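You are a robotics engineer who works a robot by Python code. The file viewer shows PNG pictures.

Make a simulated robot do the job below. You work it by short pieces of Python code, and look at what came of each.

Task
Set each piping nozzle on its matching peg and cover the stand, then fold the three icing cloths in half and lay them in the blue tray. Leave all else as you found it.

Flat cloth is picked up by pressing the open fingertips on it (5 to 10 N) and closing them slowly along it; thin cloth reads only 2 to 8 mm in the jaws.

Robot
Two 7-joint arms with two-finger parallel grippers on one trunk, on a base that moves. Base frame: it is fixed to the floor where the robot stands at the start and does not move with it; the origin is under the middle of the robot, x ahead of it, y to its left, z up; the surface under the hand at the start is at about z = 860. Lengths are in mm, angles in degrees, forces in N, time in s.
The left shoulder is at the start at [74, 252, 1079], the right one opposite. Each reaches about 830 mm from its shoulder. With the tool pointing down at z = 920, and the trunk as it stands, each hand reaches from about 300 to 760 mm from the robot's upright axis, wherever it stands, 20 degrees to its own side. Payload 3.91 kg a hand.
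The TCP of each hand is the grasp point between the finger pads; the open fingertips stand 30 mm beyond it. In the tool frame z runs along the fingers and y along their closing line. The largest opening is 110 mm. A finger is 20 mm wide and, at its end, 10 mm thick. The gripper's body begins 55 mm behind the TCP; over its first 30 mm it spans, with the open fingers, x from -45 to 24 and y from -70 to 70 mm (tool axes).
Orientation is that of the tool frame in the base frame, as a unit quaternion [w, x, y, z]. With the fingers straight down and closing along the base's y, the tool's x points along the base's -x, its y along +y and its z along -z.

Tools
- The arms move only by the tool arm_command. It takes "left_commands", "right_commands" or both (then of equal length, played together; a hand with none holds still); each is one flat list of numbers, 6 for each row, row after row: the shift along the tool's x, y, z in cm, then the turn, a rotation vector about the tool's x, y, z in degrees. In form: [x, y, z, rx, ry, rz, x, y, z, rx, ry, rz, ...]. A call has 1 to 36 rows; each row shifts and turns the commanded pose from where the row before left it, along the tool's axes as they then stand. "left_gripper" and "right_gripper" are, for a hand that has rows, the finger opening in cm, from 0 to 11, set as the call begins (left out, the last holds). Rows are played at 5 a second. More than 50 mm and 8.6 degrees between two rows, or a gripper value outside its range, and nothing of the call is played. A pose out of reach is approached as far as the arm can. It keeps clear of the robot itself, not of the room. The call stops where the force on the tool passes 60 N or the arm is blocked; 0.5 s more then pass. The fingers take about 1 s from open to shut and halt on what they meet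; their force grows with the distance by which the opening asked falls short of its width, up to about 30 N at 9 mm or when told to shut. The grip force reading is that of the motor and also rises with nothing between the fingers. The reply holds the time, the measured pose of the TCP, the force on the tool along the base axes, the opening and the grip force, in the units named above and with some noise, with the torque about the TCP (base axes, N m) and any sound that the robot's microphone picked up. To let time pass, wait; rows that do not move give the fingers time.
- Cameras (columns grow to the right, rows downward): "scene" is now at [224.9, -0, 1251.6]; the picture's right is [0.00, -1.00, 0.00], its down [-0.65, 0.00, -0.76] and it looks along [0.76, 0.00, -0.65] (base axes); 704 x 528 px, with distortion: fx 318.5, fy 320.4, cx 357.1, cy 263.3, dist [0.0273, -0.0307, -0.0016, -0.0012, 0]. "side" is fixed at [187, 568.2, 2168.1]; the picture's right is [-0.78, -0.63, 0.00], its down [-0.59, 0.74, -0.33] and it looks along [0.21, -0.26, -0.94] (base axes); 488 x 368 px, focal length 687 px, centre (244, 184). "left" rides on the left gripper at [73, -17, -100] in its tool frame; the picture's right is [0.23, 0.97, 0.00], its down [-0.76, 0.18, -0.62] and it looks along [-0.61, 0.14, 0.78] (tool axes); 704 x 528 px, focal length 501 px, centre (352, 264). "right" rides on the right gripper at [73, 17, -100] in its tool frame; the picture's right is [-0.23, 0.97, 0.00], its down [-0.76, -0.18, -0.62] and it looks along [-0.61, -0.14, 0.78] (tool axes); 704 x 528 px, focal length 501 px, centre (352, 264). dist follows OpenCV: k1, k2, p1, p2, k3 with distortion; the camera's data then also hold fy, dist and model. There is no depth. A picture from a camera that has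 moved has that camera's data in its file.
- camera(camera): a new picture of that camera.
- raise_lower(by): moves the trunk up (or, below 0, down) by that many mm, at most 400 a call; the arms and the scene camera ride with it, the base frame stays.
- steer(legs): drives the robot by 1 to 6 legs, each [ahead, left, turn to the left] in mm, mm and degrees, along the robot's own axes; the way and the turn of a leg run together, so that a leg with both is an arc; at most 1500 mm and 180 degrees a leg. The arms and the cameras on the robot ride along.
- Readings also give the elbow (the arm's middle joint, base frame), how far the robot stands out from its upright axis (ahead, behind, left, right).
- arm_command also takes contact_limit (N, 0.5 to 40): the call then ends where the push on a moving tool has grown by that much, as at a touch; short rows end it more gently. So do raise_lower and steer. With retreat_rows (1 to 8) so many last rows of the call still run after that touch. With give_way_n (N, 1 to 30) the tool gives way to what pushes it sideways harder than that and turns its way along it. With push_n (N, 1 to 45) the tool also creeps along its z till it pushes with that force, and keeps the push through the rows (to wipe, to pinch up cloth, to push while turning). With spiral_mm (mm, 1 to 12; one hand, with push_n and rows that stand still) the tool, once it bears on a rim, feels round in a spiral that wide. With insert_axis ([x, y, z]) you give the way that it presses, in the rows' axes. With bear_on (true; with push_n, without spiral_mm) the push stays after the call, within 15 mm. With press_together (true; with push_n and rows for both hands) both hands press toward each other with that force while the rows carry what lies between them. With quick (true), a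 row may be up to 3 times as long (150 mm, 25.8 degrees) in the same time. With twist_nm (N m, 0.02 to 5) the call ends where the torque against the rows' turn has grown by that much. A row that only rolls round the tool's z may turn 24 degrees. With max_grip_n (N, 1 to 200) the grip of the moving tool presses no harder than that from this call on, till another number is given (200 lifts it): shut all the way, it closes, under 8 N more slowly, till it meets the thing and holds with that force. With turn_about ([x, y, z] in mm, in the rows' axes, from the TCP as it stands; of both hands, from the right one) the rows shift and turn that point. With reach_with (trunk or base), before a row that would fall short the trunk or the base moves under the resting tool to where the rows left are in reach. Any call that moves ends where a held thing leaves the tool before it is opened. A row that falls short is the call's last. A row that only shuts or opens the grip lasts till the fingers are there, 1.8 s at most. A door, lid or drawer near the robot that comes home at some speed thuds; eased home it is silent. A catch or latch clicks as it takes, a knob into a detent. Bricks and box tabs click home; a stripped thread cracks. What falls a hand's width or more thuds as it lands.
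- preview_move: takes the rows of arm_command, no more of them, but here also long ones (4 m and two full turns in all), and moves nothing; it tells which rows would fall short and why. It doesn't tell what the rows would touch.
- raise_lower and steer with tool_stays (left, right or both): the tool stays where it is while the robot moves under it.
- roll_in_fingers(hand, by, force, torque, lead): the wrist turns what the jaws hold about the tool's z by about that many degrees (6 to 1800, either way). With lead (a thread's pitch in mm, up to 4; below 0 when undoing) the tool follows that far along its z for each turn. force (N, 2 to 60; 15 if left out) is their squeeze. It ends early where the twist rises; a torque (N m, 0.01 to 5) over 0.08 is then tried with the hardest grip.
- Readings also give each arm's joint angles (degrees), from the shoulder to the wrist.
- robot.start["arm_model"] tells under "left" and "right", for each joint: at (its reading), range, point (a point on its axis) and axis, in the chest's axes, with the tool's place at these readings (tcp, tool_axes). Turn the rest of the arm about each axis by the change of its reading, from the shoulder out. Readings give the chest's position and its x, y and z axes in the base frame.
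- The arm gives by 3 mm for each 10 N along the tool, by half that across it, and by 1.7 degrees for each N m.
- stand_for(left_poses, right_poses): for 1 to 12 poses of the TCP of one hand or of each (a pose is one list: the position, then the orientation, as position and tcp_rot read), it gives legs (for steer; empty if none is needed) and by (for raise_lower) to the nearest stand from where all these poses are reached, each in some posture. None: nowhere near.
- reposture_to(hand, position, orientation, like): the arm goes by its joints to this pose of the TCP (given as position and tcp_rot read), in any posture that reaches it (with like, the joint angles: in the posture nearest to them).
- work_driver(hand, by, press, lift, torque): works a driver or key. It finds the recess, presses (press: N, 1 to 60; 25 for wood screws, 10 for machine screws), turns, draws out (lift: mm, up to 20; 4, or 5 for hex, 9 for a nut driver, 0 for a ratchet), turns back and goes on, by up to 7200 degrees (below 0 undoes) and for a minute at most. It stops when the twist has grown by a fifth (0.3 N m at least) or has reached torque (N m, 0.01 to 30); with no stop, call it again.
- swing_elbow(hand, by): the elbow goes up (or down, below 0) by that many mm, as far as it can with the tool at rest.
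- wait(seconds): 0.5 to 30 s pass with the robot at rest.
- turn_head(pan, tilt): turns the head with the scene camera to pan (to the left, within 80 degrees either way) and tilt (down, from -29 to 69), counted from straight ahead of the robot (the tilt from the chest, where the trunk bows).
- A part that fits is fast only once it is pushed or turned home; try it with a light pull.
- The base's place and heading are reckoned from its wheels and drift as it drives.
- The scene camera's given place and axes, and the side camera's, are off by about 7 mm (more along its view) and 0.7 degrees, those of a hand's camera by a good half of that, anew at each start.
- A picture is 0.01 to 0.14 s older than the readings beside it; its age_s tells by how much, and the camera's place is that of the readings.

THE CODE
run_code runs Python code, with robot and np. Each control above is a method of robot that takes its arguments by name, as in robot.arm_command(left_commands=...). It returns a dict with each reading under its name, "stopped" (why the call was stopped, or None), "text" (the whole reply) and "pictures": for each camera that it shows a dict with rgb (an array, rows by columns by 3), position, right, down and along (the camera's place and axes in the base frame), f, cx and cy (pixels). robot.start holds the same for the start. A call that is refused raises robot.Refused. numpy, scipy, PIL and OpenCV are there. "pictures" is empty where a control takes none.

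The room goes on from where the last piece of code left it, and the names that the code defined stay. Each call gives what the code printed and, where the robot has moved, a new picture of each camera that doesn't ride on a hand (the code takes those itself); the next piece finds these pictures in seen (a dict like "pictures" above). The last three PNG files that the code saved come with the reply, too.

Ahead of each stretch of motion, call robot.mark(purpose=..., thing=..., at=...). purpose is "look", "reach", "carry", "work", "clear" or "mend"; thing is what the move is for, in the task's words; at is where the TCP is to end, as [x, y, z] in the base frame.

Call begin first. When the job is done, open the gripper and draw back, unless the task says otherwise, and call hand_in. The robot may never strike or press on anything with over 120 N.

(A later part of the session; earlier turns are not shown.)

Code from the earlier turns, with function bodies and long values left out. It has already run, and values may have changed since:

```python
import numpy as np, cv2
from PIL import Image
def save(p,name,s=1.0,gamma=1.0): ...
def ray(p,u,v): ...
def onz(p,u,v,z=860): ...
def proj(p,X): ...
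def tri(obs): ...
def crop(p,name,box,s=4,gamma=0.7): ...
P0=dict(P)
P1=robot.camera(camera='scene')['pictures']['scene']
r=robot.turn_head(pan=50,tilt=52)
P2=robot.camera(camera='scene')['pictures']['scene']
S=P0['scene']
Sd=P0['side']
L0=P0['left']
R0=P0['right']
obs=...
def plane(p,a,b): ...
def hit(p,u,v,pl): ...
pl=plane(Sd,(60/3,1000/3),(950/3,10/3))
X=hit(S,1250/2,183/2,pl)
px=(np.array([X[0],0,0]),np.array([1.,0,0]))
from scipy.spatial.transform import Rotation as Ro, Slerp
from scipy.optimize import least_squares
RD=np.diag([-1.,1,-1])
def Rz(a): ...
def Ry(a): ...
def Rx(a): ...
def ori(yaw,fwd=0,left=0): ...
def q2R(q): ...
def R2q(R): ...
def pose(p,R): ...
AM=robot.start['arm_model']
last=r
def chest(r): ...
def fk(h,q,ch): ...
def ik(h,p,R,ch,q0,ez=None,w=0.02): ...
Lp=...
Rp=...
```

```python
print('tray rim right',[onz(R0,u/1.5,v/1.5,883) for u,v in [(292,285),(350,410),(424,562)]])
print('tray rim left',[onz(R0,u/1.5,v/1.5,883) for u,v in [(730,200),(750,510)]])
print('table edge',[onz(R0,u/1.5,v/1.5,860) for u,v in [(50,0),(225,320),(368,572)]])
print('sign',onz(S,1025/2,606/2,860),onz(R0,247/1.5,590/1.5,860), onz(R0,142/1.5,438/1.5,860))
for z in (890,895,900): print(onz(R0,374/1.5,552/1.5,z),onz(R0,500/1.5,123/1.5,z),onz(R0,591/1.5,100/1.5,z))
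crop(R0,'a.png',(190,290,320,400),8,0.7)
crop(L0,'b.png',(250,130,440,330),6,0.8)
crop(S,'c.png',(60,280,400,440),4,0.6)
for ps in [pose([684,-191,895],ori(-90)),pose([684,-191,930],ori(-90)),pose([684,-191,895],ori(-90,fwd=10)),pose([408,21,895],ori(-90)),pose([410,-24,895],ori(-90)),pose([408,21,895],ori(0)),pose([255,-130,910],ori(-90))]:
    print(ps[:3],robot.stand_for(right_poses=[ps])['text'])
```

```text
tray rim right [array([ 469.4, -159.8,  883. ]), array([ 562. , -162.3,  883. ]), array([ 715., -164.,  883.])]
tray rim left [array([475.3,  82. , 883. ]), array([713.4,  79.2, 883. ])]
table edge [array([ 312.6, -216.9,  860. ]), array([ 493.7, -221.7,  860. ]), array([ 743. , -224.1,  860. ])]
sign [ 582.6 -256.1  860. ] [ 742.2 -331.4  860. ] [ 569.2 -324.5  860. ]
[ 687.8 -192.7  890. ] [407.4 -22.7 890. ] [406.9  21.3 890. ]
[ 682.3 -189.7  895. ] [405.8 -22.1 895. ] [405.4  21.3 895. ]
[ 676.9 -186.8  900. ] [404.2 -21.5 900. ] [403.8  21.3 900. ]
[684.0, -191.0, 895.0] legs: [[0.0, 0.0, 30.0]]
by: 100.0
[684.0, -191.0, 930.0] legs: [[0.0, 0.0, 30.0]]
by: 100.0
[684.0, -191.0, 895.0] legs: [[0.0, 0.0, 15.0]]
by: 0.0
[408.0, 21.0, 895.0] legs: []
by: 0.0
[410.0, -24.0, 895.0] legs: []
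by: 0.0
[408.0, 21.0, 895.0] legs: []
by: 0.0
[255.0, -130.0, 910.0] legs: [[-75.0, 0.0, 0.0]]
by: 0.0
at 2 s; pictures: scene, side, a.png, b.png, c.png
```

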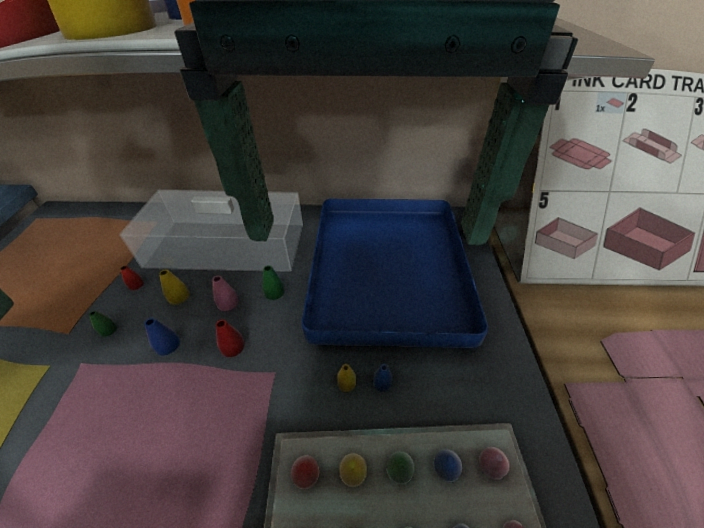

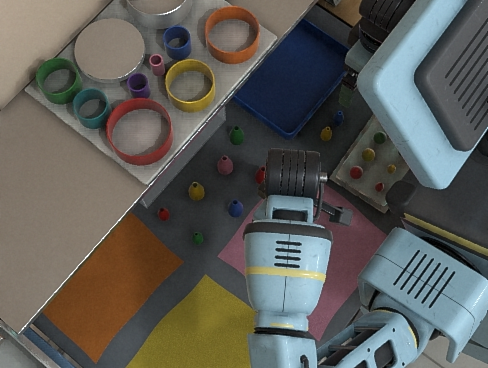

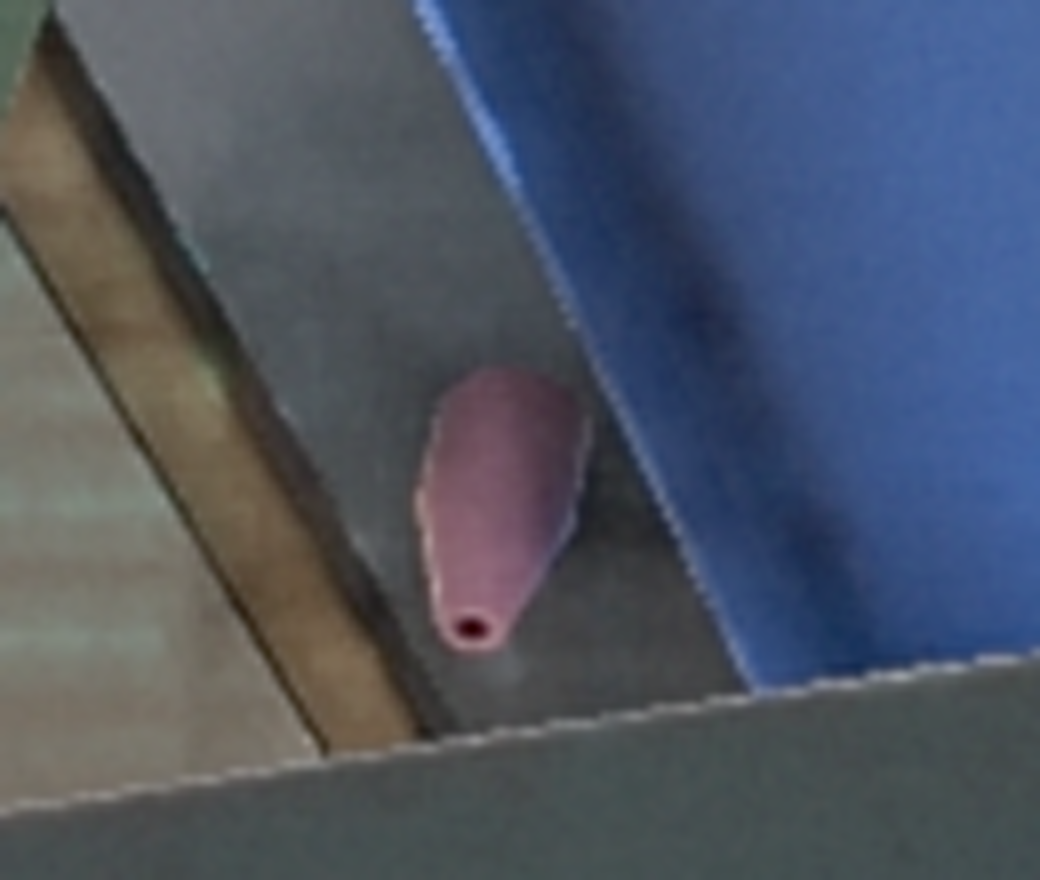

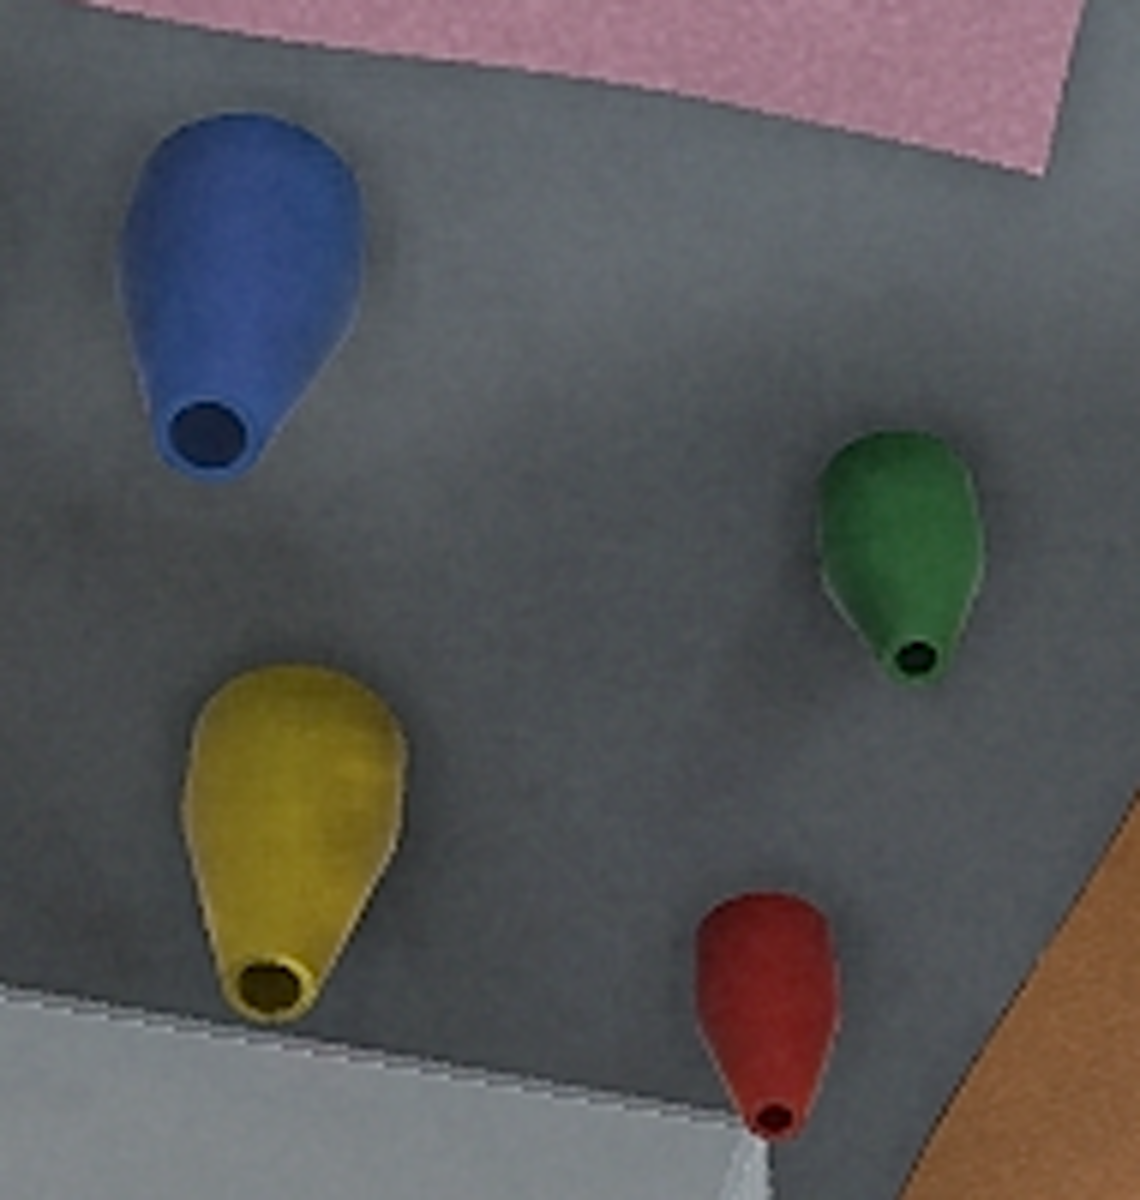

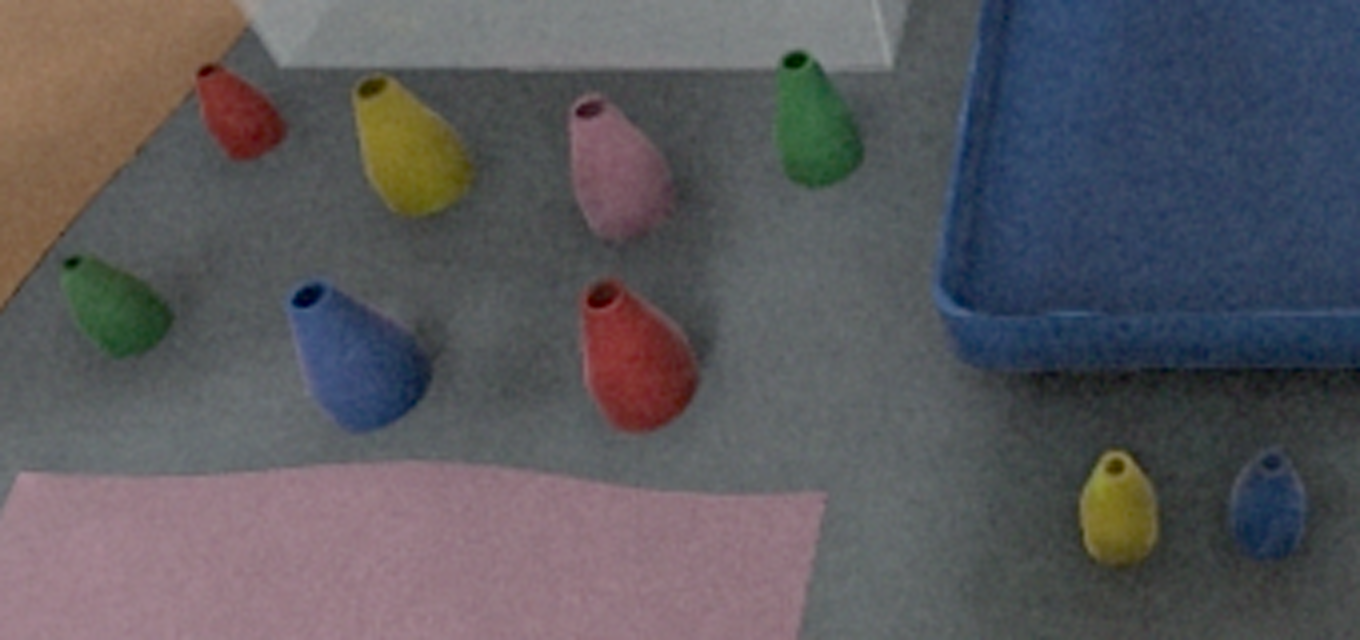

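```python
def cur(h,r=None):
    r=r or last
    return np.array(r[h+'_position'],float),q2R(r[h+'_tcp_rot'])
def rows_from(p,R,seq):
    out=[]
    for pn,Rn in seq:
        d=R.T@(np.array(pn)-p)/10;rv=np.degrees(Ro.from_matrix(R.T@Rn).as_rotvec())
        out+= [float(x) for x in (*d,*rv)];p,R=np.array(pn,float),Rn
    return out
ch=chest(last)
for tgt,R in [([684,-191,895],ori(-90)),([684,-191,930],ori(-90)),([684,-191,895],ori(-90,fwd=10))]:
  for ez in (None,1100,1000):
    q,e,pts=ik('right',np.array(tgt),R,ch,last['right_joint angles'],ez)
    print(tgt,ez,q,round(e,1),pts[3],pts[5])
p,R=cur('right')
print(robot.preview_move(right_commands=rows_from(p,R,[([408,-24,960],ori(-90)),([450,-191,930],ori(-90)),([550,-191,930],ori(-90)),([600,-191,930],ori(-90)),([650,-191,930],ori(-90)),([684,-191,930],ori(-90)),([684,-191,895],ori(-90))]))['text'])
print(robot.preview_move(right_commands=rows_from(p,R,[([408,-24,960],ori(-90)),([408,-24,895],ori(-90)),([350,-24,960],ori(-90)),([300,-60,960],ori(-90)),([270,-80,960],ori(-90)),([255,-80,960],ori(-90)),([255,-80,905],ori(-90))]))['text'])
```

```text
[684, -191, 895] None [ 127.8   15.6 -105.9   46.   -75.6   84.4  -61.1] 0.0 [ 401.6 -313.4 1107.7] [ 684.  -191.  1085.1]
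[684, -191, 895] 1100 [ 126.    16.  -101.1   46.   -79.9   86.2  -60.7] 0.0 [ 401.8 -315.1 1100.1] [ 684.  -191.  1085.1]
[684, -191, 895] 1000 [ 103.6    6.9  -34.2   46.1 -142.9  110.2  -70.1] 0.1 [ 398.8 -274.9 1001.5] [ 683.9 -191.  1085. ]
[684, -191, 930] None [ 130.7   15.3 -105.1   45.2  -74.6   87.6  -61.6] 0.0 [ 399.9 -311.6 1124.8] [ 684.  -191.  1120.1]
[684, -191, 930] 1100 [125.   16.  -89.6  45.2 -88.4  93.5 -60.7] 0.0 [ 401.9 -314.7 1100.2] [ 684. -191. 1120.]
[684, -191, 930] 1000 [ 105.1    3.7  -25.2   45.9 -152.   115.   -73.3] 0.5 [ 401.9 -260.7 1012.4] [ 682.9 -191.2 1119.6]
[684, -191, 895] None [ 129.6   22.6 -106.2   61.9  -83.3   74.5  -51.4] 0.0 [ 390.6 -353.1 1116.4] [ 651.1 -191.  1082.2]
[684, -191, 895] 1100 [125.9  23.3 -98.8  61.9 -89.2  78.1 -51.1] 0.0 [ 391.1 -356.4 1100.1] [ 651.1 -191.  1082.2]
[684, -191, 895] 1000 [ 104.1   18.1  -52.9   62.  -126.2   99.8  -58. ] 0.0 [ 389.2 -332.6 1000.5] [ 651.  -191.  1082.2]
every row is in reach
right hand would fall short: row 6, 7 (row 6: the arm would meet the robot's body; short by 4.0 mm and 0.0 degrees; the last pose is in reach with the trunk moved by 50.0 mm; with reach_with the robot looks for a place from which the rows are in reach)
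at 2 s; pictures: scene, side
```

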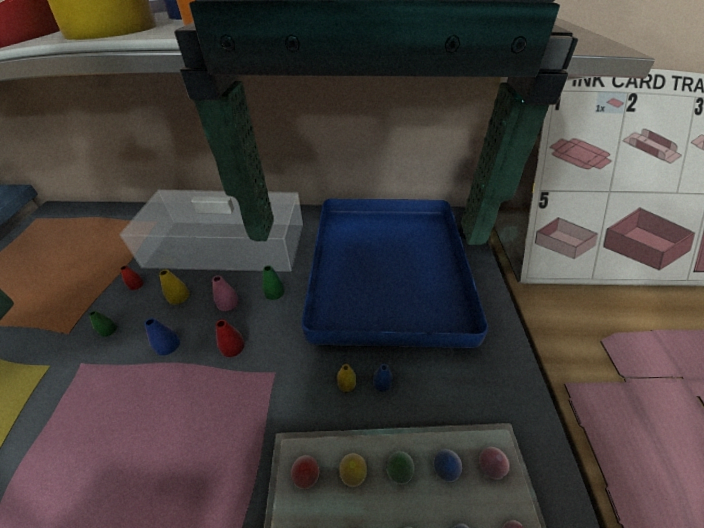

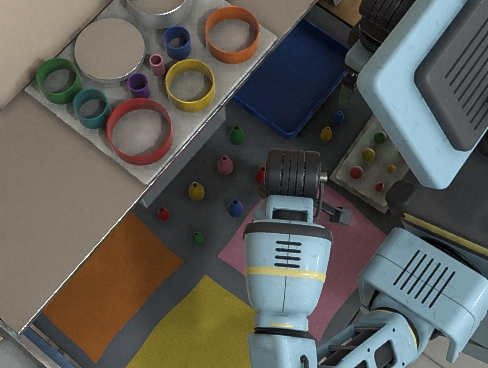

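```python
py=(np.array([0,-256.,0]),np.array([0,1.,0]))
for uv in [(1025,606),(1040,420),(1048,300),(1058,240)]: print('sign',hit(S,uv[0]/2,uv[1]/2,py))
print('sign via two views',tri([(S,1025/2,606/2),(P1,1022/2,561/2)]))
for nm,a,b in [('red',(596,1019),(1069,516)),('yel',(696,1011),(1105,464)),('grn',(794,1003),(1139,412))]:
    print(nm,tri([(S,a[0]/2,a[1]/2),(Sd,b[0]/3,b[1]/3)]))
for z in (870,876):
  print([onz(Sd,u/3,v/3,z) for u,v in [(1069,517),(1105,464),(1139,412),(1138,562),(1174,508)]])
  print([onz(P1,u/2,v/2,z) for u,v in [(600,953),(695,945),(790,937),(885,930),(976,922)]])
print('corners',[onz(Sd,310+u/7,90+v/7,z) for u,v,z in [(138,620,864),(524,862,864),(182,605,872),(520,812,872)]])
crop(P1,'a.png',(250,410,550,528),4,0.6)
ch=chest(last)
for tgt,R in [([682,-190,893],ori(-90,left=-20)),([682,-190,930],ori(-90,left=-20)),([682,-190,893],ori(-90,left=-25))]:
  for ez in (None,1150,1100,1000):
    q,e,pts=ik('right',np.array(tgt),R,ch,last['right_joint angles'],ez)
    print(tgt,ez,q,round(e,1),pts[3],pts[5])
print(ori(-90,left=-20).round(2))
```

```text
sign [ 582.5 -256.   860.2]
sign [ 660.8 -256.   988.1]
sign [ 710.  -256.  1063.5]
sign [ 724.7 -256.  1102.6]
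sign via two views (array([ 589.5, -260.2,  852.2]), [np.float64(0.8755053081189236), np.float64(0.8755053081191329)])
red (array([307.5,  55.3, 878. ]), [np.float64(3.2697666327285217), np.float64(3.269766632728453)])
yel (array([311.2,   7.9, 873.6]), [np.float64(2.9042908148855187), np.float64(2.904290814885552)])
grn (array([315.9, -40.9, 866.6]), [np.float64(2.9671739328887177), np.float64(2.967173932888703)])
[array([311. ,  51.8, 870. ]), array([314.3,   5.3, 870. ]), array([318.4, -40.5, 870. ]), array([256.5,  49. , 870. ]), array([259.7,   2.3, 870. ])]
[array([305.6,  57.1, 870. ]), array([309. ,   9.6, 870. ]), array([312.5, -38.8, 870. ]), array([315.5, -87.9, 870. ]), array([ 318.9, -135.8,  870. ])]
[array([310.5,  54.2, 876. ]), array([313.7,   7.9, 876. ]), array([317.7, -37.7, 876. ]), array([256.2,  51.4, 876. ]), array([259.3,   4.9, 876. ])]
[array([304.3,  56.2, 876. ]), array([307.6,   9.4, 876. ]), array([311. , -38.2, 876. ]), array([314. , -86.5, 876. ]), array([ 317.4, -133.6,  876. ])]
corners [array([345.7,  93.9, 864. ]), array([217.1,  84.2, 864. ]), array([337.6,  85.2, 872. ]), array([226.3,  75.8, 872. ])]
[682, -190, 893] None [ 128.6    6.1 -114.    40.9  -84.5   91.5  -57.5] 0.0 [ 407.1 -260.2 1109.2] [ 682.  -125.  1071.6]
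[682, -190, 893] 1150 [ 137.4   -1.2 -147.    41.2  -51.8   79.8  -62. ] 0.2 [ 400.7 -228.3 1147. ] [ 681.6 -125.1 1071.7]
[682, -190, 893] 1100 [ 126.5    6.9 -107.4   40.9  -90.7   93.9  -57.4] 0.0 [ 407.7 -263.6 1100.1] [ 682.  -125.  1071.6]
[682, -190, 893] 1000 [ 104.3   -0.3  -36.1   41.3 -164.   114.   -72.9] 0.3 [ 399.8 -232.5 1004.8] [ 681.4 -125.1 1071.5]
[682, -190, 930] None [ 131.7    6.  -113.2   40.4  -83.4   94.6  -58.8] 0.0 [ 404.9 -259.5 1127.8] [ 682.  -125.  1108.6]
[682, -190, 930] 1150 [ 136.9    2.8 -130.9   40.5  -66.4   88.2  -60.5] 0.0 [ 400.9 -245.7 1149.7] [ 682.  -125.  1108.6]
[682, -190, 930] 1100 [ 125.3    7.6  -93.6   40.4 -102.1  101.7  -59.1] 0.0 [ 407.6 -266.  1100.3] [ 682.  -125.  1108.6]
[682, -190, 930] 1000 [ 110.2    2.6  -46.5   41.3 -150.9  115.   -69.5] 1.6 [ 405.7 -244.9 1034.8] [ 680.9 -125.6 1107.4]
[682, -190, 893] None [ 128.2    3.4 -116.    38.5  -86.5   93.4  -57.5] 0.0 [ 407.4 -244.6 1105.8] [ 682.  -109.7 1065.2]
[682, -190, 893] 1150 [ 136.3   -3.1 -147.    39.6  -55.8   82.5  -60.6] 0.7 [ 401.1 -217.6 1140.2] [ 680.6 -110.  1065.6]
[682, -190, 893] 1100 [ 126.8    4.  -111.5   38.5  -91.    95.   -57.4] 0.0 [ 407.9 -247.2 1100.1] [ 682.  -109.7 1065.2]
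[682, -190, 893] 1000 [ 105.4   -0.9  -41.1   39.4 -164.   114.   -72. ] 0.6 [ 400.5 -226.9 1009.8] [ 680.7 -109.9 1065.1]
[[-0.   1.   0. ]
 [ 0.9  0.  -0.3]
 [-0.3 -0.  -0.9]]
at 2 s; pictures: a.png
```

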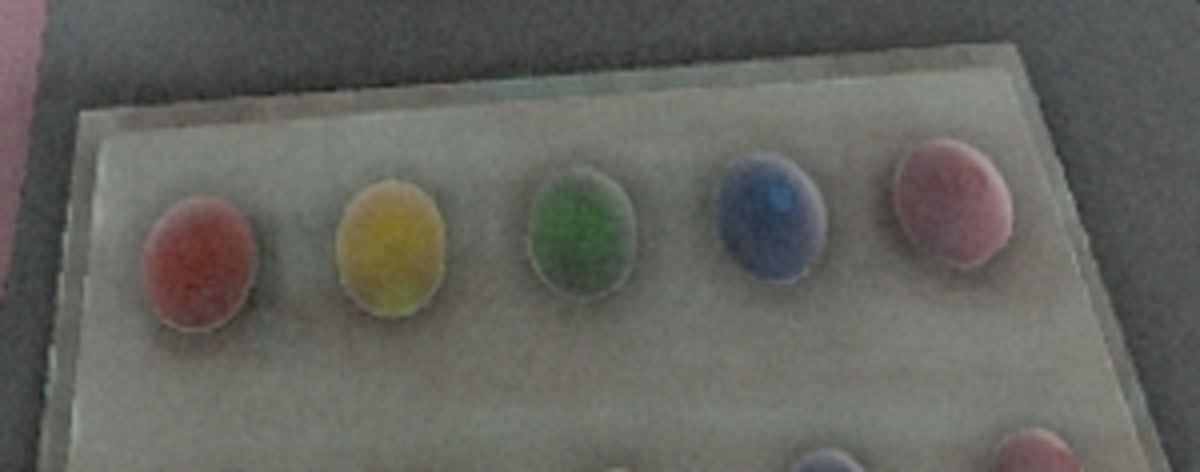

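```python
from scipy.interpolate import PchipInterpolator
def path(p,R,wps,step=32,astep=7.0,ease=True,minrows=2):
    "smooth path through waypoints [(pos,R)], returns list of poses (one per row)"
    Ps=[np.array(p,float)]+[np.array(w[0],float) for w in wps];Rs=[R]+[w[1] for w in wps]
    s=[0]
    for i in range(1,len(Ps)):
        a=np.degrees(Ro.from_matrix(Rs[i-1].T@Rs[i]).magnitude())
        s.append(s[-1]+max(np.linalg.norm(Ps[i]-Ps[i-1])/step,a/astep,1e-3))
    s=np.array(s);f=PchipInterpolator(s,np.array(Ps)) if len(s)>2 else (lambda t:np.array([np.interp(t,s,[Ps[0][k],Ps[1][k]]) for k in range(3)]).T)
    sl=Slerp(s,Ro.from_matrix(np.array(Rs)))
    n=max(minrows,int(np.ceil(s[-1]))+(2 if ease and s[-1]>2 else 0))
    while True:
        v=np.ones(n)
        if ease and n>=4: v[0]=.45;v[1]=.85;v[-1]=.35;v[-2]=.75
        t=np.clip(np.cumsum(v)/v.sum()*s[-1],0,s[-1])
        seq=list(zip(f(t),sl(t).as_matrix()))
        rw=np.array(rows_from(np.array(p,float),R,seq)).reshape(-1,6)
        if np.linalg.norm(rw[:,:3],axis=1).max()<4.9 and np.linalg.norm(rw[:,3:],axis=1).max()<8.5: return seq
        n+=1
def prev(**kw):
    a={}
    n=max(len(v) for v in kw.values())
    for h,w in kw.items():
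        w=list(w)+[w[-1]]*(n-len(w))
        a[h+'_commands']=rows_from(*cur(h),w)
    return robot.preview_move(**a)['text']
dx=np.array([100,0,0])
park=[([420,-330,1000],ori(-90))]
for nm,a,b in [('pinkL',[524,205],[319,-135]),('redS',[552,361],[256,50]),('bluL',[448,264],[316,-88]),('grnL',[545,140],[313,-39])]:
    w=[([400,285,1000],ori(90))]+[(np.array([*a,z])+dx,ori(90)) for z in (950,893,950)]+[(np.array([*b,z])+dx,ori(90)) for z in (970,905,970)]
    print(nm,prev(left=w,right=park))
w=[([400,285,1000],ori(90)),([520,252,1000],ori(180,fwd=45)),([762,252,957],ori(180,fwd=45)),([500,200,1000],ori(180,fwd=45)),([430,-35,1040],ori(180,fwd=45)),([383,-35,1040],ori(180,fwd=45)),([383,-35,960],ori(180,fwd=45))]
print('cover',prev(left=w,right=park))
```

```text
pinkL left hand would fall short: row 2, 3, 4, 5, 6, 7 (row 2: joint 2 at its end (1 is at the shoulder); short by 23.0 mm and 0.0 degrees; the last pose is in reach with the trunk moved by 50.0 mm; with reach_with the robot looks for a place from which the rows are in reach)
redS left hand would fall short: row 5, 6, 7 (row 5: joint 2 at its end (1 is at the shoulder); short by 75.0 mm and 0.0 degrees; the last pose is in reach with the trunk moved by 100.0 mm; with reach_with the robot looks for a place from which the rows are in reach)
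bluL left hand would fall short: row 5, 6, 7 (row 5: joint 2 at its end (1 is at the shoulder); short by 235.0 mm and 0.0 degrees; the last pose is in reach with the trunk moved by 50.0 mm; with reach_with the robot looks for a place from which the rows are in reach)
grnL left hand would fall short: row 2, 3, 4, 5, 6, 7 (row 2: joint 2 at its end (1 is at the shoulder); short by 85.0 mm and 0.0 degrees; the last pose is in reach with the trunk moved by 50.0 mm; with reach_with the robot looks for a place from which the rows are in reach)
cover left hand would fall short: row 5, 6, 7 (row 5: joint 2 at its end (1 is at the shoulder); short by 145.0 mm and 0.0 degrees; the last pose is in reach with the trunk moved by 50.0 mm; with reach_with the robot looks for a place from which the rows are in reach)
at 2 s; pictures: scene, side
```

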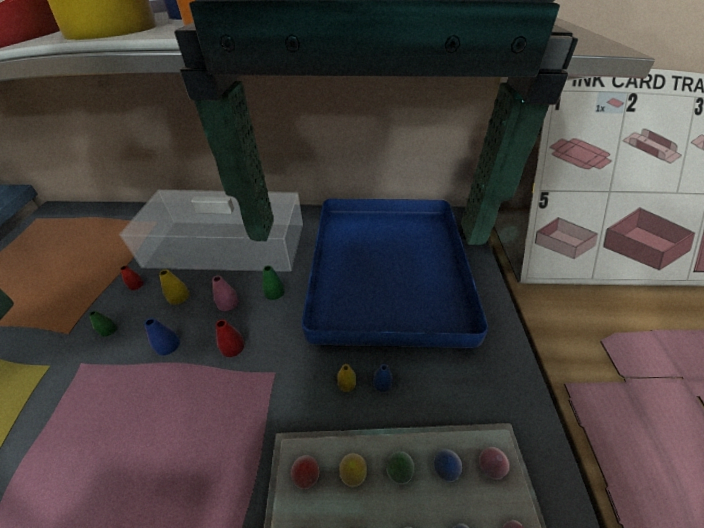

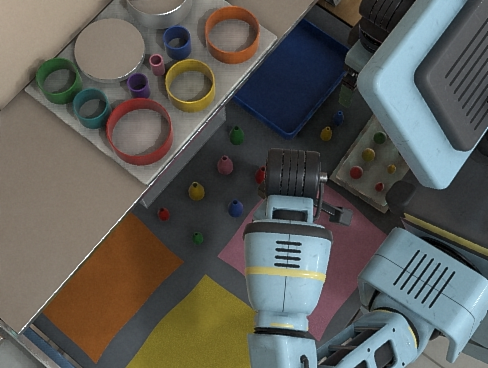

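```python
CMD={}
def show(r,hs=('left','right')):
    for h in hs:
        R=q2R(r[h+'_tcp_rot'])
        print(h,np.array(r[h+'_position']),'z',R[:,2].round(3).tolist(),'F',r[h+'_ft_force'],'w',r[h+'_grip_width'],'g',r[h+'_grasp_force'],'el',r[h+'_elbow'],'q',r[h+'_joint angles'])
    extra=[l for l in r['text'].split('\n') if l.split(':')[0] not in robot.start and l.strip()]
    print('t',r['t'],'stopped',r['stopped'],extra,'chest',r['chest position'],'base',r['robot x, y, heading'])
def start_pose(h):
    p,R=cur(h)
    if h in CMD:
        pc,Rc=CMD[h]
        if np.linalg.norm(pc-p)<2.5 and np.degrees(Ro.from_matrix(Rc.T@R).magnitude())<1.2: return pc,Rc
    return p,R
def go(left=None,right=None,lg=None,rg=None,step=32,astep=7.0,hold=0,ease=True,minrows=2,quiet=False,**kw):
    global last
    seqs={};st={}
    for h,w in(('left',left),('right',right)):
        if w is not None:
            st[h]=start_pose(h)
            seqs[h]=path(*st[h],w,step,astep,ease,minrows) if len(w) else [st[h]]
    n=max(len(s) for s in seqs.values())
    for h,w in(('left',left),('right',right)):
        if h in seqs and len(seqs[h])<n and len(w): seqs[h]=path(*st[h],w,step,astep,ease,n)
    n=max(len(s) for s in seqs.values())+hold
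    a=dict(kw)
    for h in seqs:
        s=seqs[h]+[seqs[h][-1]]*(n-len(seqs[h]));a[h+'_commands']=rows_from(*st[h],s)
    if lg is not None:a['left_gripper']=lg/10
    if rg is not None:a['right_gripper']=rg/10
    last=robot.arm_command(**a)
    for h in seqs:
        if last['stopped'] or 'push_n' in kw or 'contact_limit' in kw: CMD.pop(h,None)
        else: CMD[h]=(np.array(seqs[h][-1][0]),seqs[h][-1][1])
    if not quiet: show(last,seqs.keys())
    return last
PIC=[]
def pic(c):
    global last
    r=robot.camera(camera=c);p=r['pictures'][c]
    p=dict(p)
    for k in('position','right','down','along'):p[k]=np.array(p[k],float)
    p['cam']=c
    if c in('left','right'): p['tcp']=cur(c,r) if c+'_position' in r else cur(c)
    PIC.append(p);p['id']=len(PIC)-1
    return p
robot.mark(purpose='reach',thing='small pink piping nozzle',at=[682,-190,893])
go(right=[([420,-165,965],ori(-90))],rg=56)
pr=pic('right');save(pr,'right.png',1.5,0.8)
print(robot.camera(camera='right').keys())
```

```text
right [ 420.3 -165.1  965.3] z [0.0, 0.0, -1.0] F [-0.5, 0.2, 0.2] w 56.5 g 0.1 el [313.9, -451.0, 1199.0] q [150.0, 41.5, -108.8, 121.7, -71.2, 80.1, -15.3]
t 5.6 stopped None ["right joints allow a turn about the tool's z of: [190.0, -160.0]"] chest [57.4, 0.2, 1088.8] base [2.8, -0.2, 0.1]
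dict_keys(['stopped', 'text', 'taken', 'pictures'])
at 6 s; pictures: scene, side, right.png
```

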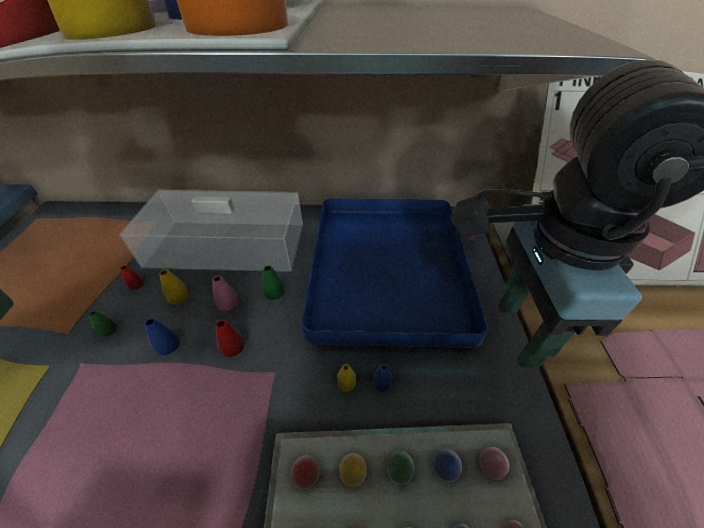

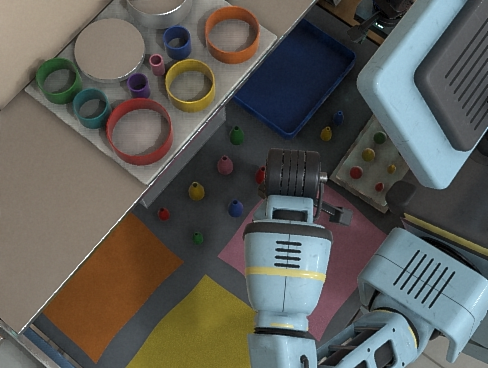

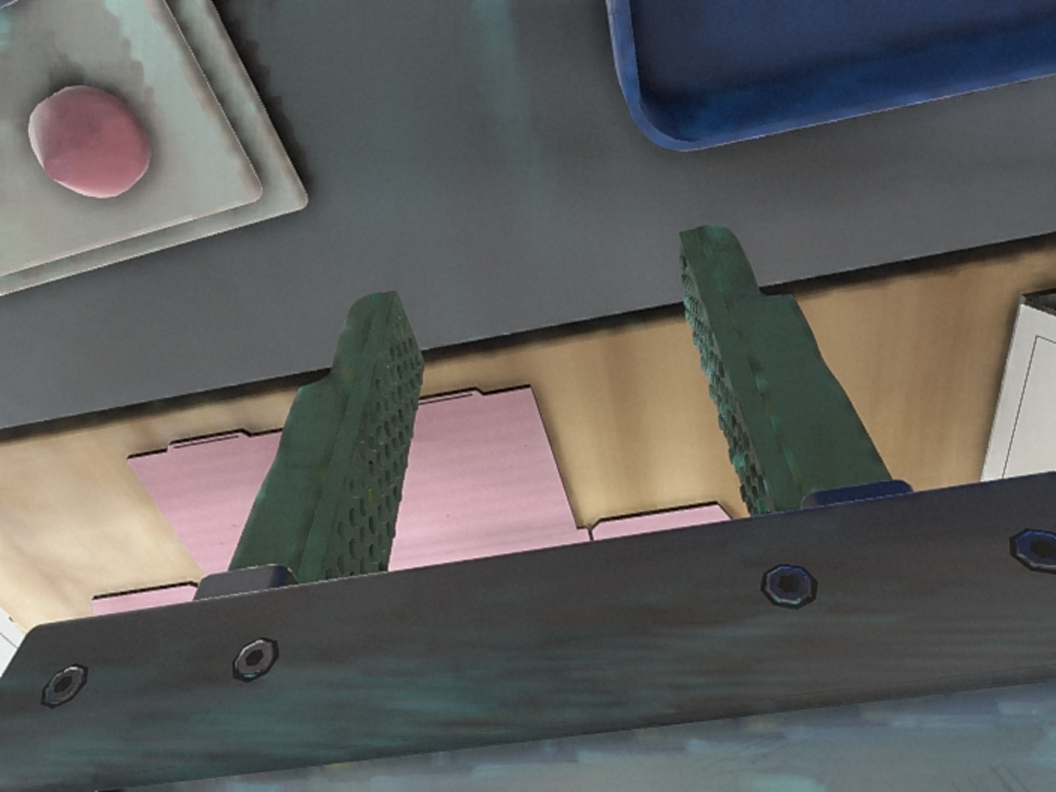

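```python
def track(h,q,ch,seq,p0=None):
    "min-norm tracking; returns list of (q,pts)"
    q=np.array(q,float);out=[];rg=np.array(AM[h]['range'])
    pp,RR,_=fk(h,q,ch)
    for p,R in seq:
        for it in range(12):
            pp,RR,pts=fk(h,q,ch)
            e=np.r_[(p-pp)/1000,Ro.from_matrix(R@RR.T).as_rotvec()]
            J=np.zeros((6,7))
            for i in range(7):
                d=q.copy();d[i]+=0.01;p2,R2,_=fk(h,d,ch)
                J[:,i]=np.r_[(p2-pp)/1000,Ro.from_matrix(R2@RR.T).as_rotvec()]/np.radians(.01)
            dq=np.degrees(J.T@np.linalg.solve(J@J.T+1e-6*np.eye(6),e))
            dq*=min(1,3/max(1e-9,abs(dq).max()))
            q=np.clip(q+dq,rg[:,0],rg[:,1])
            if abs(dq).max()<0.02:break
        out.append((q.copy(),fk(h,q,ch)[2]))
    return out
ch=chest(last)
o=track('right',robot.start['right_joint angles'],ch,path(*cur('right',robot.start),[([420,-165,965],ori(-90))]))
print(o[-1][0],o[-1][1][3])
seq=path(*cur('right'),[([480,-165,922],ori(-90)),([682,-168,920],ori(-90))])
for (q,pts),(p,R) in zip(track('right',last['right_joint angles'],ch,seq),seq): print(p,q,pts[3])
def overlay(p,pts,name,box=None,s=4,gamma=0.7,lines=None):
    im=p['rgb'];x0,y0,x1,y1=box or (0,0,im.shape[1],im.shape[0])
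    im=(255*(im[y0:y1,x0:x1]/255.)**gamma).astype(np.uint8)
    im=cv2.resize(im,None,fx=s,fy=s,interpolation=cv2.INTER_CUBIC)
    f=lambda X:((proj(p,X)-[x0,y0]+0.0)*s).round().astype(int)
    if len(pts):
        for u,v in f(pts): cv2.drawMarker(im,(int(u),int(v)),(255,0,255),cv2.MARKER_CROSS,10,1)
    for L in lines or []: cv2.polylines(im,[f(L).reshape(-1,1,2)],False,(0,255,255),1)
    Image.fromarray(im).save(name)
def tips(tp,w): return np.array([tp[0]+tp[1]@np.array([x,s*w/2,z]) for s in(-1,1) for x in(-10,10) for z in (30,0)])
overlay(pr,tips(pr['tcp'],56.5),'a.png',(180,130,560,330),3.5,0.6)
overlay(R0,tips(cur('right',robot.start),110),'b.png',(120,110,620,330),3,0.6)
overlay(L0,tips(cur('left',robot.start),110),'c.png',(80,90,620,330),2.7,0.6)
```

```text
[ 150.1   41.6 -108.9  121.8  -71.2   80.   -15. ] [ 313.7 -451.4 1199.1]
[ 430.4 -165.1  955.1] [ 148.6   41.  -109.6  120.   -72.6   79.3  -16.2] [ 318.7 -448.6 1193.5]
[ 450.  -165.   936.2] [ 146.    39.6 -111.   116.5  -74.9   77.8  -18.3] [ 327.9 -442.6 1183.5]
[ 474.5 -165.   922.6] [ 143.7   37.9 -111.7  111.4  -76.    77.   -21.5] [ 337.2 -434.3 1175. ]
[ 500.6 -165.   921.5] [ 142.4   36.  -111.6  105.4  -75.6   77.4  -25.4] [ 344.9 -424.7 1171.4]
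[ 527.6 -165.2  921. ] [ 141.1   33.7 -111.4   98.8  -75.    78.   -29.6] [ 353.  -413.4 1167.4]
[ 555.5 -165.5  920.6] [ 139.7   31.2 -111.1   91.5  -74.3   78.7  -34.1] [ 361.8 -400.1 1162.8]
[ 584.5 -166.   920.3] [ 138.1   28.1 -110.7   83.3  -73.6   79.7  -39. ] [ 371.1 -383.9 1157.1]
[ 614.7 -166.5  920.1] [ 136.3   24.5 -110.2   73.9  -72.8   80.9  -44.4] [ 380.9 -364.1 1150. ]
[ 646.  -167.2  920. ] [ 134.2   19.9 -109.7   62.4  -72.    82.5  -50.8] [ 391.1 -338.4 1140.8]
[ 670.4 -167.7  920. ] [ 132.3   15.3 -109.3   51.5  -71.5   84.2  -56.6] [ 398.7 -312.6 1131.6]
[ 682. -168.  920.] [ 131.2   12.6 -109.    45.1  -71.2   85.2  -60. ] [ 402.1 -297.  1126. ]
at 6 s; pictures: a.png, b.png, c.png
```

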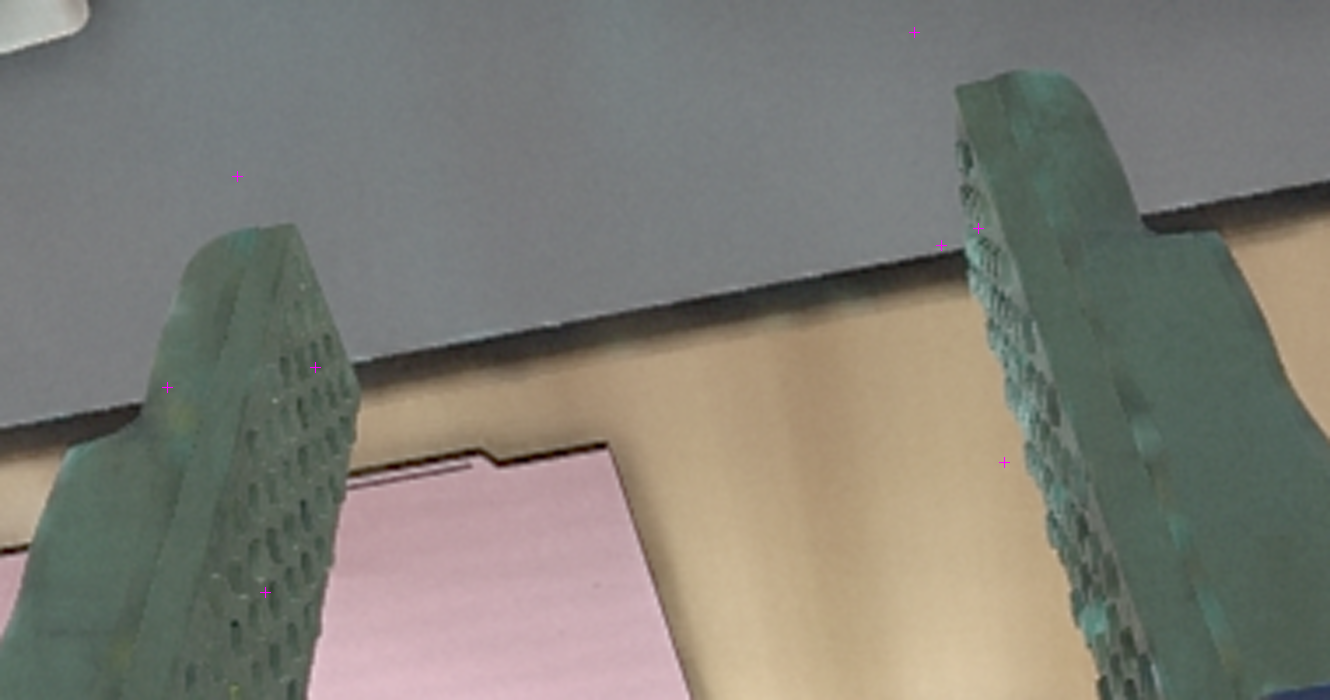

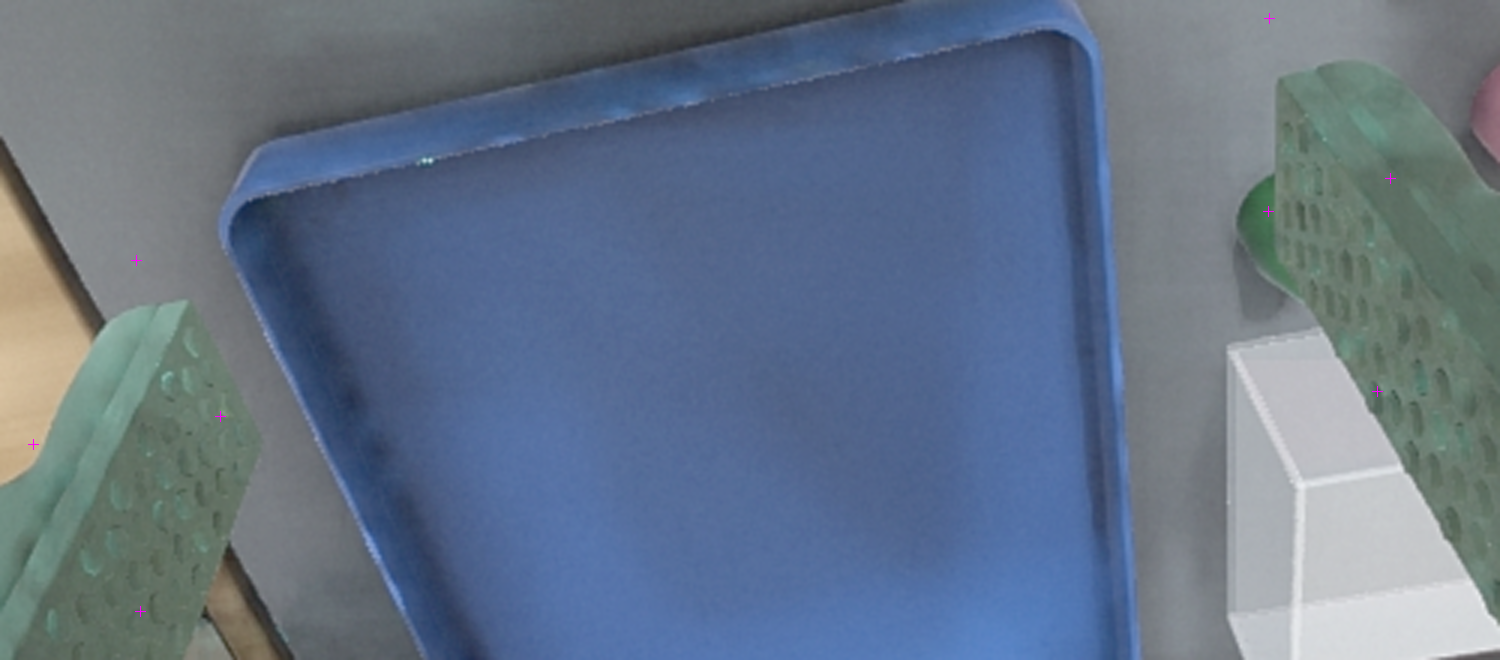

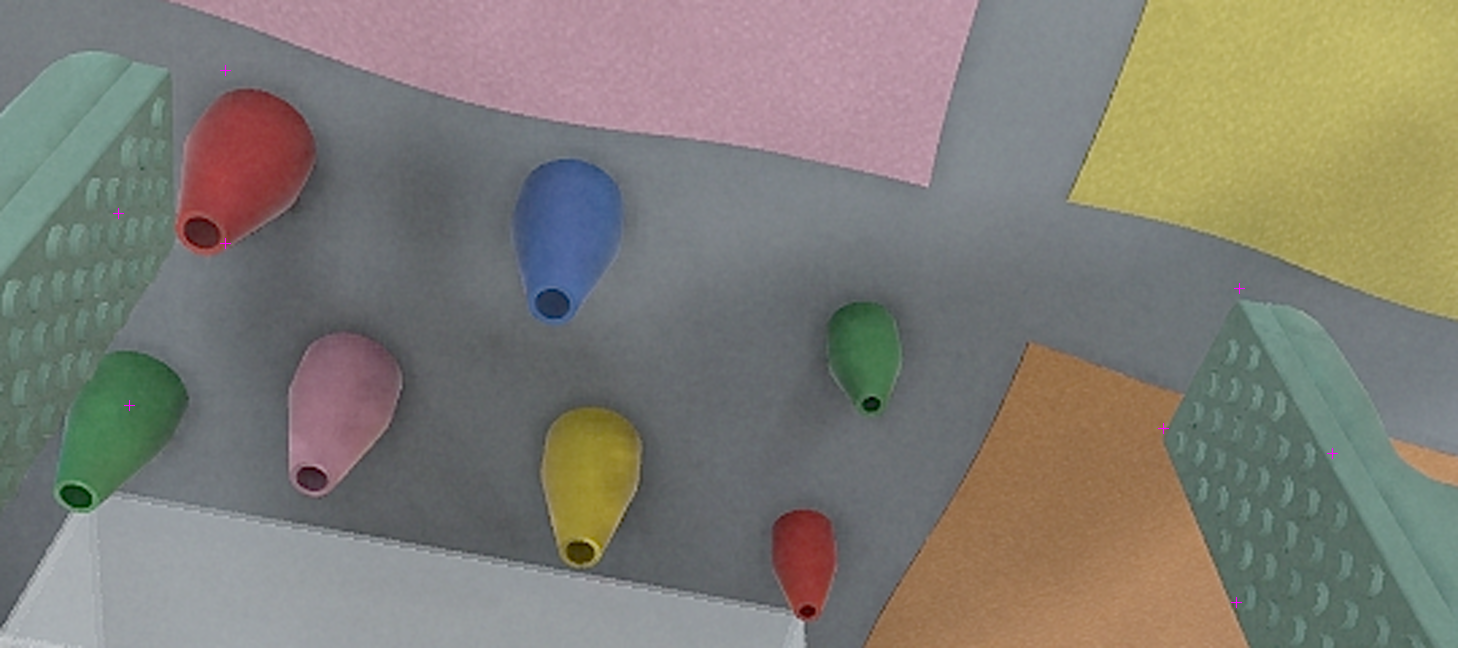

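```python
SHELF=(np.array([505,-216,1173.]),np.array([800,672,1260.]))
def boxd(X,b): return np.linalg.norm(np.maximum(0,np.maximum(b[0]-X,X-b[1])),axis=-1)
def clear(pts):
    w,e=pts[5],pts[3];u=(e-w)/np.linalg.norm(e-w)
    ds=np.array([0,35,65,90,120,160,200,250,308]);rs=np.array([46,44,58,60,58,52,46,48,55])
    return (boxd(w+ds[:,None]*u,SHELF)-rs).min()
for ez in (1120,1090,1060):
    q,e,pts=ik('right',*cur('right'),ch,last['right_joint angles'],ez)
    o=track('right',q,ch,seq)
    print(ez,q,pts[3],'end',o[-1][0],o[-1][1][3],'clear',np.array([clear(x[1]) for x in o]))
def hole(p,u,v,rad=5):
    g=cv2.GaussianBlur(p['rgb'].astype(float).max(2),(0,0),0.5);s=8
    x0,y0=int(u)-rad-2,int(v)-rad-2;n=2*rad+5
    b=cv2.resize(g[y0:y0+n,x0:x0+n],None,fx=s,fy=s,interpolation=cv2.INTER_CUBIC)
    yy,xx=np.mgrid[:n*s,:n*s];xx=(xx+.5)/s+x0;yy=(yy+.5)/s+y0
    d=np.hypot(xx-u,yy-v);lo=b[d<rad*.5].min();hi=np.median(b[(d<rad+1)&(d>rad*.7)])
    m=((b<lo+(hi-lo)*.45)&(d<rad+1)).astype(np.uint8)
    k,lab=cv2.connectedComponents(m);i=np.argmin(np.where(d<rad*.5,b,1e9));m=lab==lab.flat[i]
    return xx[m].mean(),yy[m].mean()
for p,c in((S,'scene'),(Sd,'side'),(L0,'left'),(R0,'right'),(P1,'scene'),(P2,'scene')):
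    p['cam']=c
    for k in('position','right','down','along'):p[k]=np.array(p[k],float)
L0['tcp']=cur('left',robot.start);R0['tcp']=cur('right',robot.start)
OBS={}
for k,o in obs.items():
    OBS[k]=[]
    for p,u,v in o:
        if p is not Sd:
            u2,v2=hole(p,u,v,4 if k[-1]=='S' else 6)
            if np.hypot(u2-u,v2-v)<1.5:u,v=u2,v2
        OBS[k].append((p,u,v))
OBS['pinkS']=[(R0,190+471/8,290+627/8)]
OBS['standFR']=[(S,1017/2,902/2),(P1,250+1016/4,410+44/4),(pr,307/1.5,207/1.5),(R0,209/1.5,75/1.5)]
OBS['standFL']=[(S,534/2,939/2),(P1,250+80/4,410+112/4),(Sd,310+138/7,90+620/7)]
OBS['pc1']=[(S,130/2,797/2),(L0,80+930/2.7,90+187/2.7),(Sd,654/3,770/3)]
OBS['pc2']=[(S,532/2,808/2),(L0,119/1.5,115/1.5),(R0,769/1.5,56/1.5)]
OBS['yc1']=[(S,68/2,802/2),(L0,80+1068/2.7,90+202/2.7),(Sd,617/3,823/3)]
OBS['oc1']=[(S,107/2,733/2),(L0,80+1029/2.7,90+343/2.7),(Sd,550/3,786/3)]
OBS['covFR']=[(S,90+964/5,190+537/5),(R0,120+1228/3,110+348/3)]
OBS['covFRt']=[(S,90+929/5,190+375/5),(R0,120+1299/3,110+484/3),(L0,119/1.5,492/1.5)]
OBS['covFLt']=[(S,90+93/5,190+371/5),(L0,572/1.5,563/1.5)]
FING=[(pr,56.5,1,-1,180+293/3.5,130+225/3.5),(pr,56.5,-1,-1,180+359/3.5,130+388/3.5),(pr,56.5,1,1,180+955/3.5,130+88/3.5),
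(R0,110,1,-1,120+189/3,110+100),(R0,110,-1,-1,120+262/3,110+440/3),(R0,110,1,1,120+1277/3,110+26),(R0,110,-1,1,120+1276/3,110+265/3),
(L0,110,1,-1,80+167/2.7,90+68/2.7),(L0,110,-1,-1,80+174/2.7,90+245/2.7),(L0,110,1,1,80+1241/2.7,90+300/2.7),(L0,110,-1,1,80+1164/2.7,90+436/2.7)]
CAL={c:np.zeros(6) for c in('scene','side','left','right')}
def cp(p,cal=None,off=None):
    c=CAL[p['cam']] if cal is None else cal
    A=np.stack([p['right'],p['down'],p['along']],1);U,_,V=np.linalg.svd(A);A=U@V
    B=A@Ro.from_rotvec(np.radians(c[3:])).as_matrix()
    q=dict(p);q.update(position=p['position']+A@c[:3]+(0 if off is None else off),right=B[:,0],down=B[:,1],along=B[:,2]);return q
PT={};ZP={}
def bundle(verbose=True):
    names=[k for k in OBS if len(OBS[k])>1];cams=list(CAL)
    hp=[]
    for k in names:
        for p,u,v in OBS[k]:
            if p['cam'] in('left','right') and not any(p is x for x in hp):hp.append(p)
    x0=np.r_[np.concatenate([CAL[c] for c in cams]),10,30,0,np.zeros(3*len(hp)),np.concatenate([tri(OBS[k])[0] for k in names])]
    def f(x,det=False):
        cal={c:x[6*i:6*i+6] for i,c in enumerate(cams)};a,tz,dw=x[24:27]
        off=x[27:27+3*len(hp)].reshape(-1,3);X=x[27+3*len(hp):].reshape(-1,3);e=[];cache={};D={}
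        for c in cams: e+=list(cal[c]/(np.array([4,4,6,.5,.5,.5])*(.6 if c in('left','right') else 1)))
        e+=[(a-10)/1,(tz-30)/1,dw/1];e+=list(off.ravel()/1.5)
        for k,Xk in zip(names,X):
            for p,u,v in OBS[k]:
                if id(p) not in cache:
                    i=[j for j,h in enumerate(hp) if h is p]
                    cache[id(p)]=cp(p,cal[p['cam']],off[i[0]] if i else None)
                d=proj(cache[id(p)],Xk)[0]-[u,v];e+=list(d/(0.5 if p['cam'] in('scene','side') else .8));D.setdefault(k,[]).append(np.hypot(*d))
            if k in ZP:e.append((Xk[2]-ZP[k][0])/ZP[k][1])
        for p,w,sx,sy,u,v in FING:
            d=proj(cp(p,cal[p['cam']]),p['tcp'][0]+p['tcp'][1]@np.array([sx*a,sy*(w/2+dw),tz]))[0]-[u,v];e+=list(d/1.2);D.setdefault('fing',[]).append(np.hypot(*d))
        return (cal,off,X,D,x[24:27]) if det else np.array(e)
    s=least_squares(f,x0,loss='soft_l1',max_nfev=30);cal,off,X,D,g=f(s.x,True)
    CAL.update(cal);PT.update(dict(zip(names,X)))
    if verbose:
        for c in cams:print(c,cal[c][:3],cal[c][3:].round(2).tolist())
        print('finger',g,np.array(D['fing']));print('off',off.round(1).tolist())
        for k in names:print(k,PT[k],np.array(D[k]))
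for k in('pc1','pc2','yc1','oc1'):ZP[k]=(862,2)
ZP['covFR']=(860,2)
bundle()
```

```text
1120 [129.9  43.5 -85.5 121.7 -79.1  95.5 -11.1] [ 333.2 -459.1 1120.2] end [124.3  13.8 -90.2  45.1 -88.3  92.5 -58.6] [ 404.3 -302.  1095.8] clear [33.6 26.1 21.5 15.6  8.3  7.3  7.6  7.7  7.1  7.1  7.1]
1090 [122.3  42.6 -76.7 121.7 -81.9 101.4 -10.1] [ 339.  -455.6 1090.2] end [121.6  13.6 -83.   45.1 -94.8  95.3 -58.7] [ 404.9 -301.3 1084.2] clear [33.6 26.1 21.5 15.6 13.7 12.6 12.5 12.1 11.5 10.8 10.4]
1060 [115.   40.9 -68.2 121.7 -84.6 107.5  -9.4] [ 343.9 -448.6 1060.3] end [ 119.1   13.2  -76.1   45.1 -101.1   98.   -59.1] [ 405.2 -299.3 1073.1] clear [33.6 26.1 21.5 15.6 15.9 16.3 16.6 16.3 15.  13.6 12.7]
scene [-0.5  7.7  5.4] [-0.28, -0.11, 0.23]
side [0.3 1.7 1. ] [-0.2, 0.28, 0.17]
left [ 2.4 -1.   4. ] [-0.15, 0.02, -0.03]
right [ -4.8  -1.7 -10.2] [0.07, 0.51, -0.26]
finger [ 9.8 28.9  1. ] [1.4 3.4 2.  1.5 1.  0.9 4.8 0.7 0.4 0.9 0.7]
off [[1.5, -1.8, 1.3], [-0.9, 1.1, 0.4], [0.3, -0.1, -0.1]]
redS [546.9 360.1 898.7] [0.2 0.5 0.2]
yelL [526.4 284.8 912.1] [0.2 0.5 0.5]
pinkL [516.4 206.5 911.6] [0.2 0.3 0.4 0.1]
grnL [538.  141.3 911.8] [0.1 0.3 0.3]
grnS [464.1 356.9 898.4] [0.1 0.1 0.4]
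bluL [443.6 264.3 911.4] [0.1 0.3 0.5]
redL [442.9 176.6 911.8] [0.3 1.  0.3]
yelS [398.1  22.2 894.8] [0.2 0.2 0.1]
bluS [399.8 -21.6 892.9] [0.2 0.6 0.2]
standFR [ 352.7 -161.   864.8] [0.3 0.2 0.  0.2]
standFL [336.3  95.2 864.6] [0.2 0.4 0.4]
pc1 [411.5 360.8 863.1] [0.1 0.7 0.8]
pc2 [407.3 112.1 861.5] [0.7 0.4 0.3]
yc1 [407.9 401.2 861.2] [0.2 0.6 0.3]
oc1 [456.5 408.6 860.6] [0.2 0.8 0.5]
covFR [584.9 124.  856.6] [0.4 1.5]
covFRt [582.9 123.1 930.1] [0.4 0.3 0.8]
covFLt [585.  371.4 930.1] [0. 0.]
at 6 s; pictures: none, as the robot has not moved
```

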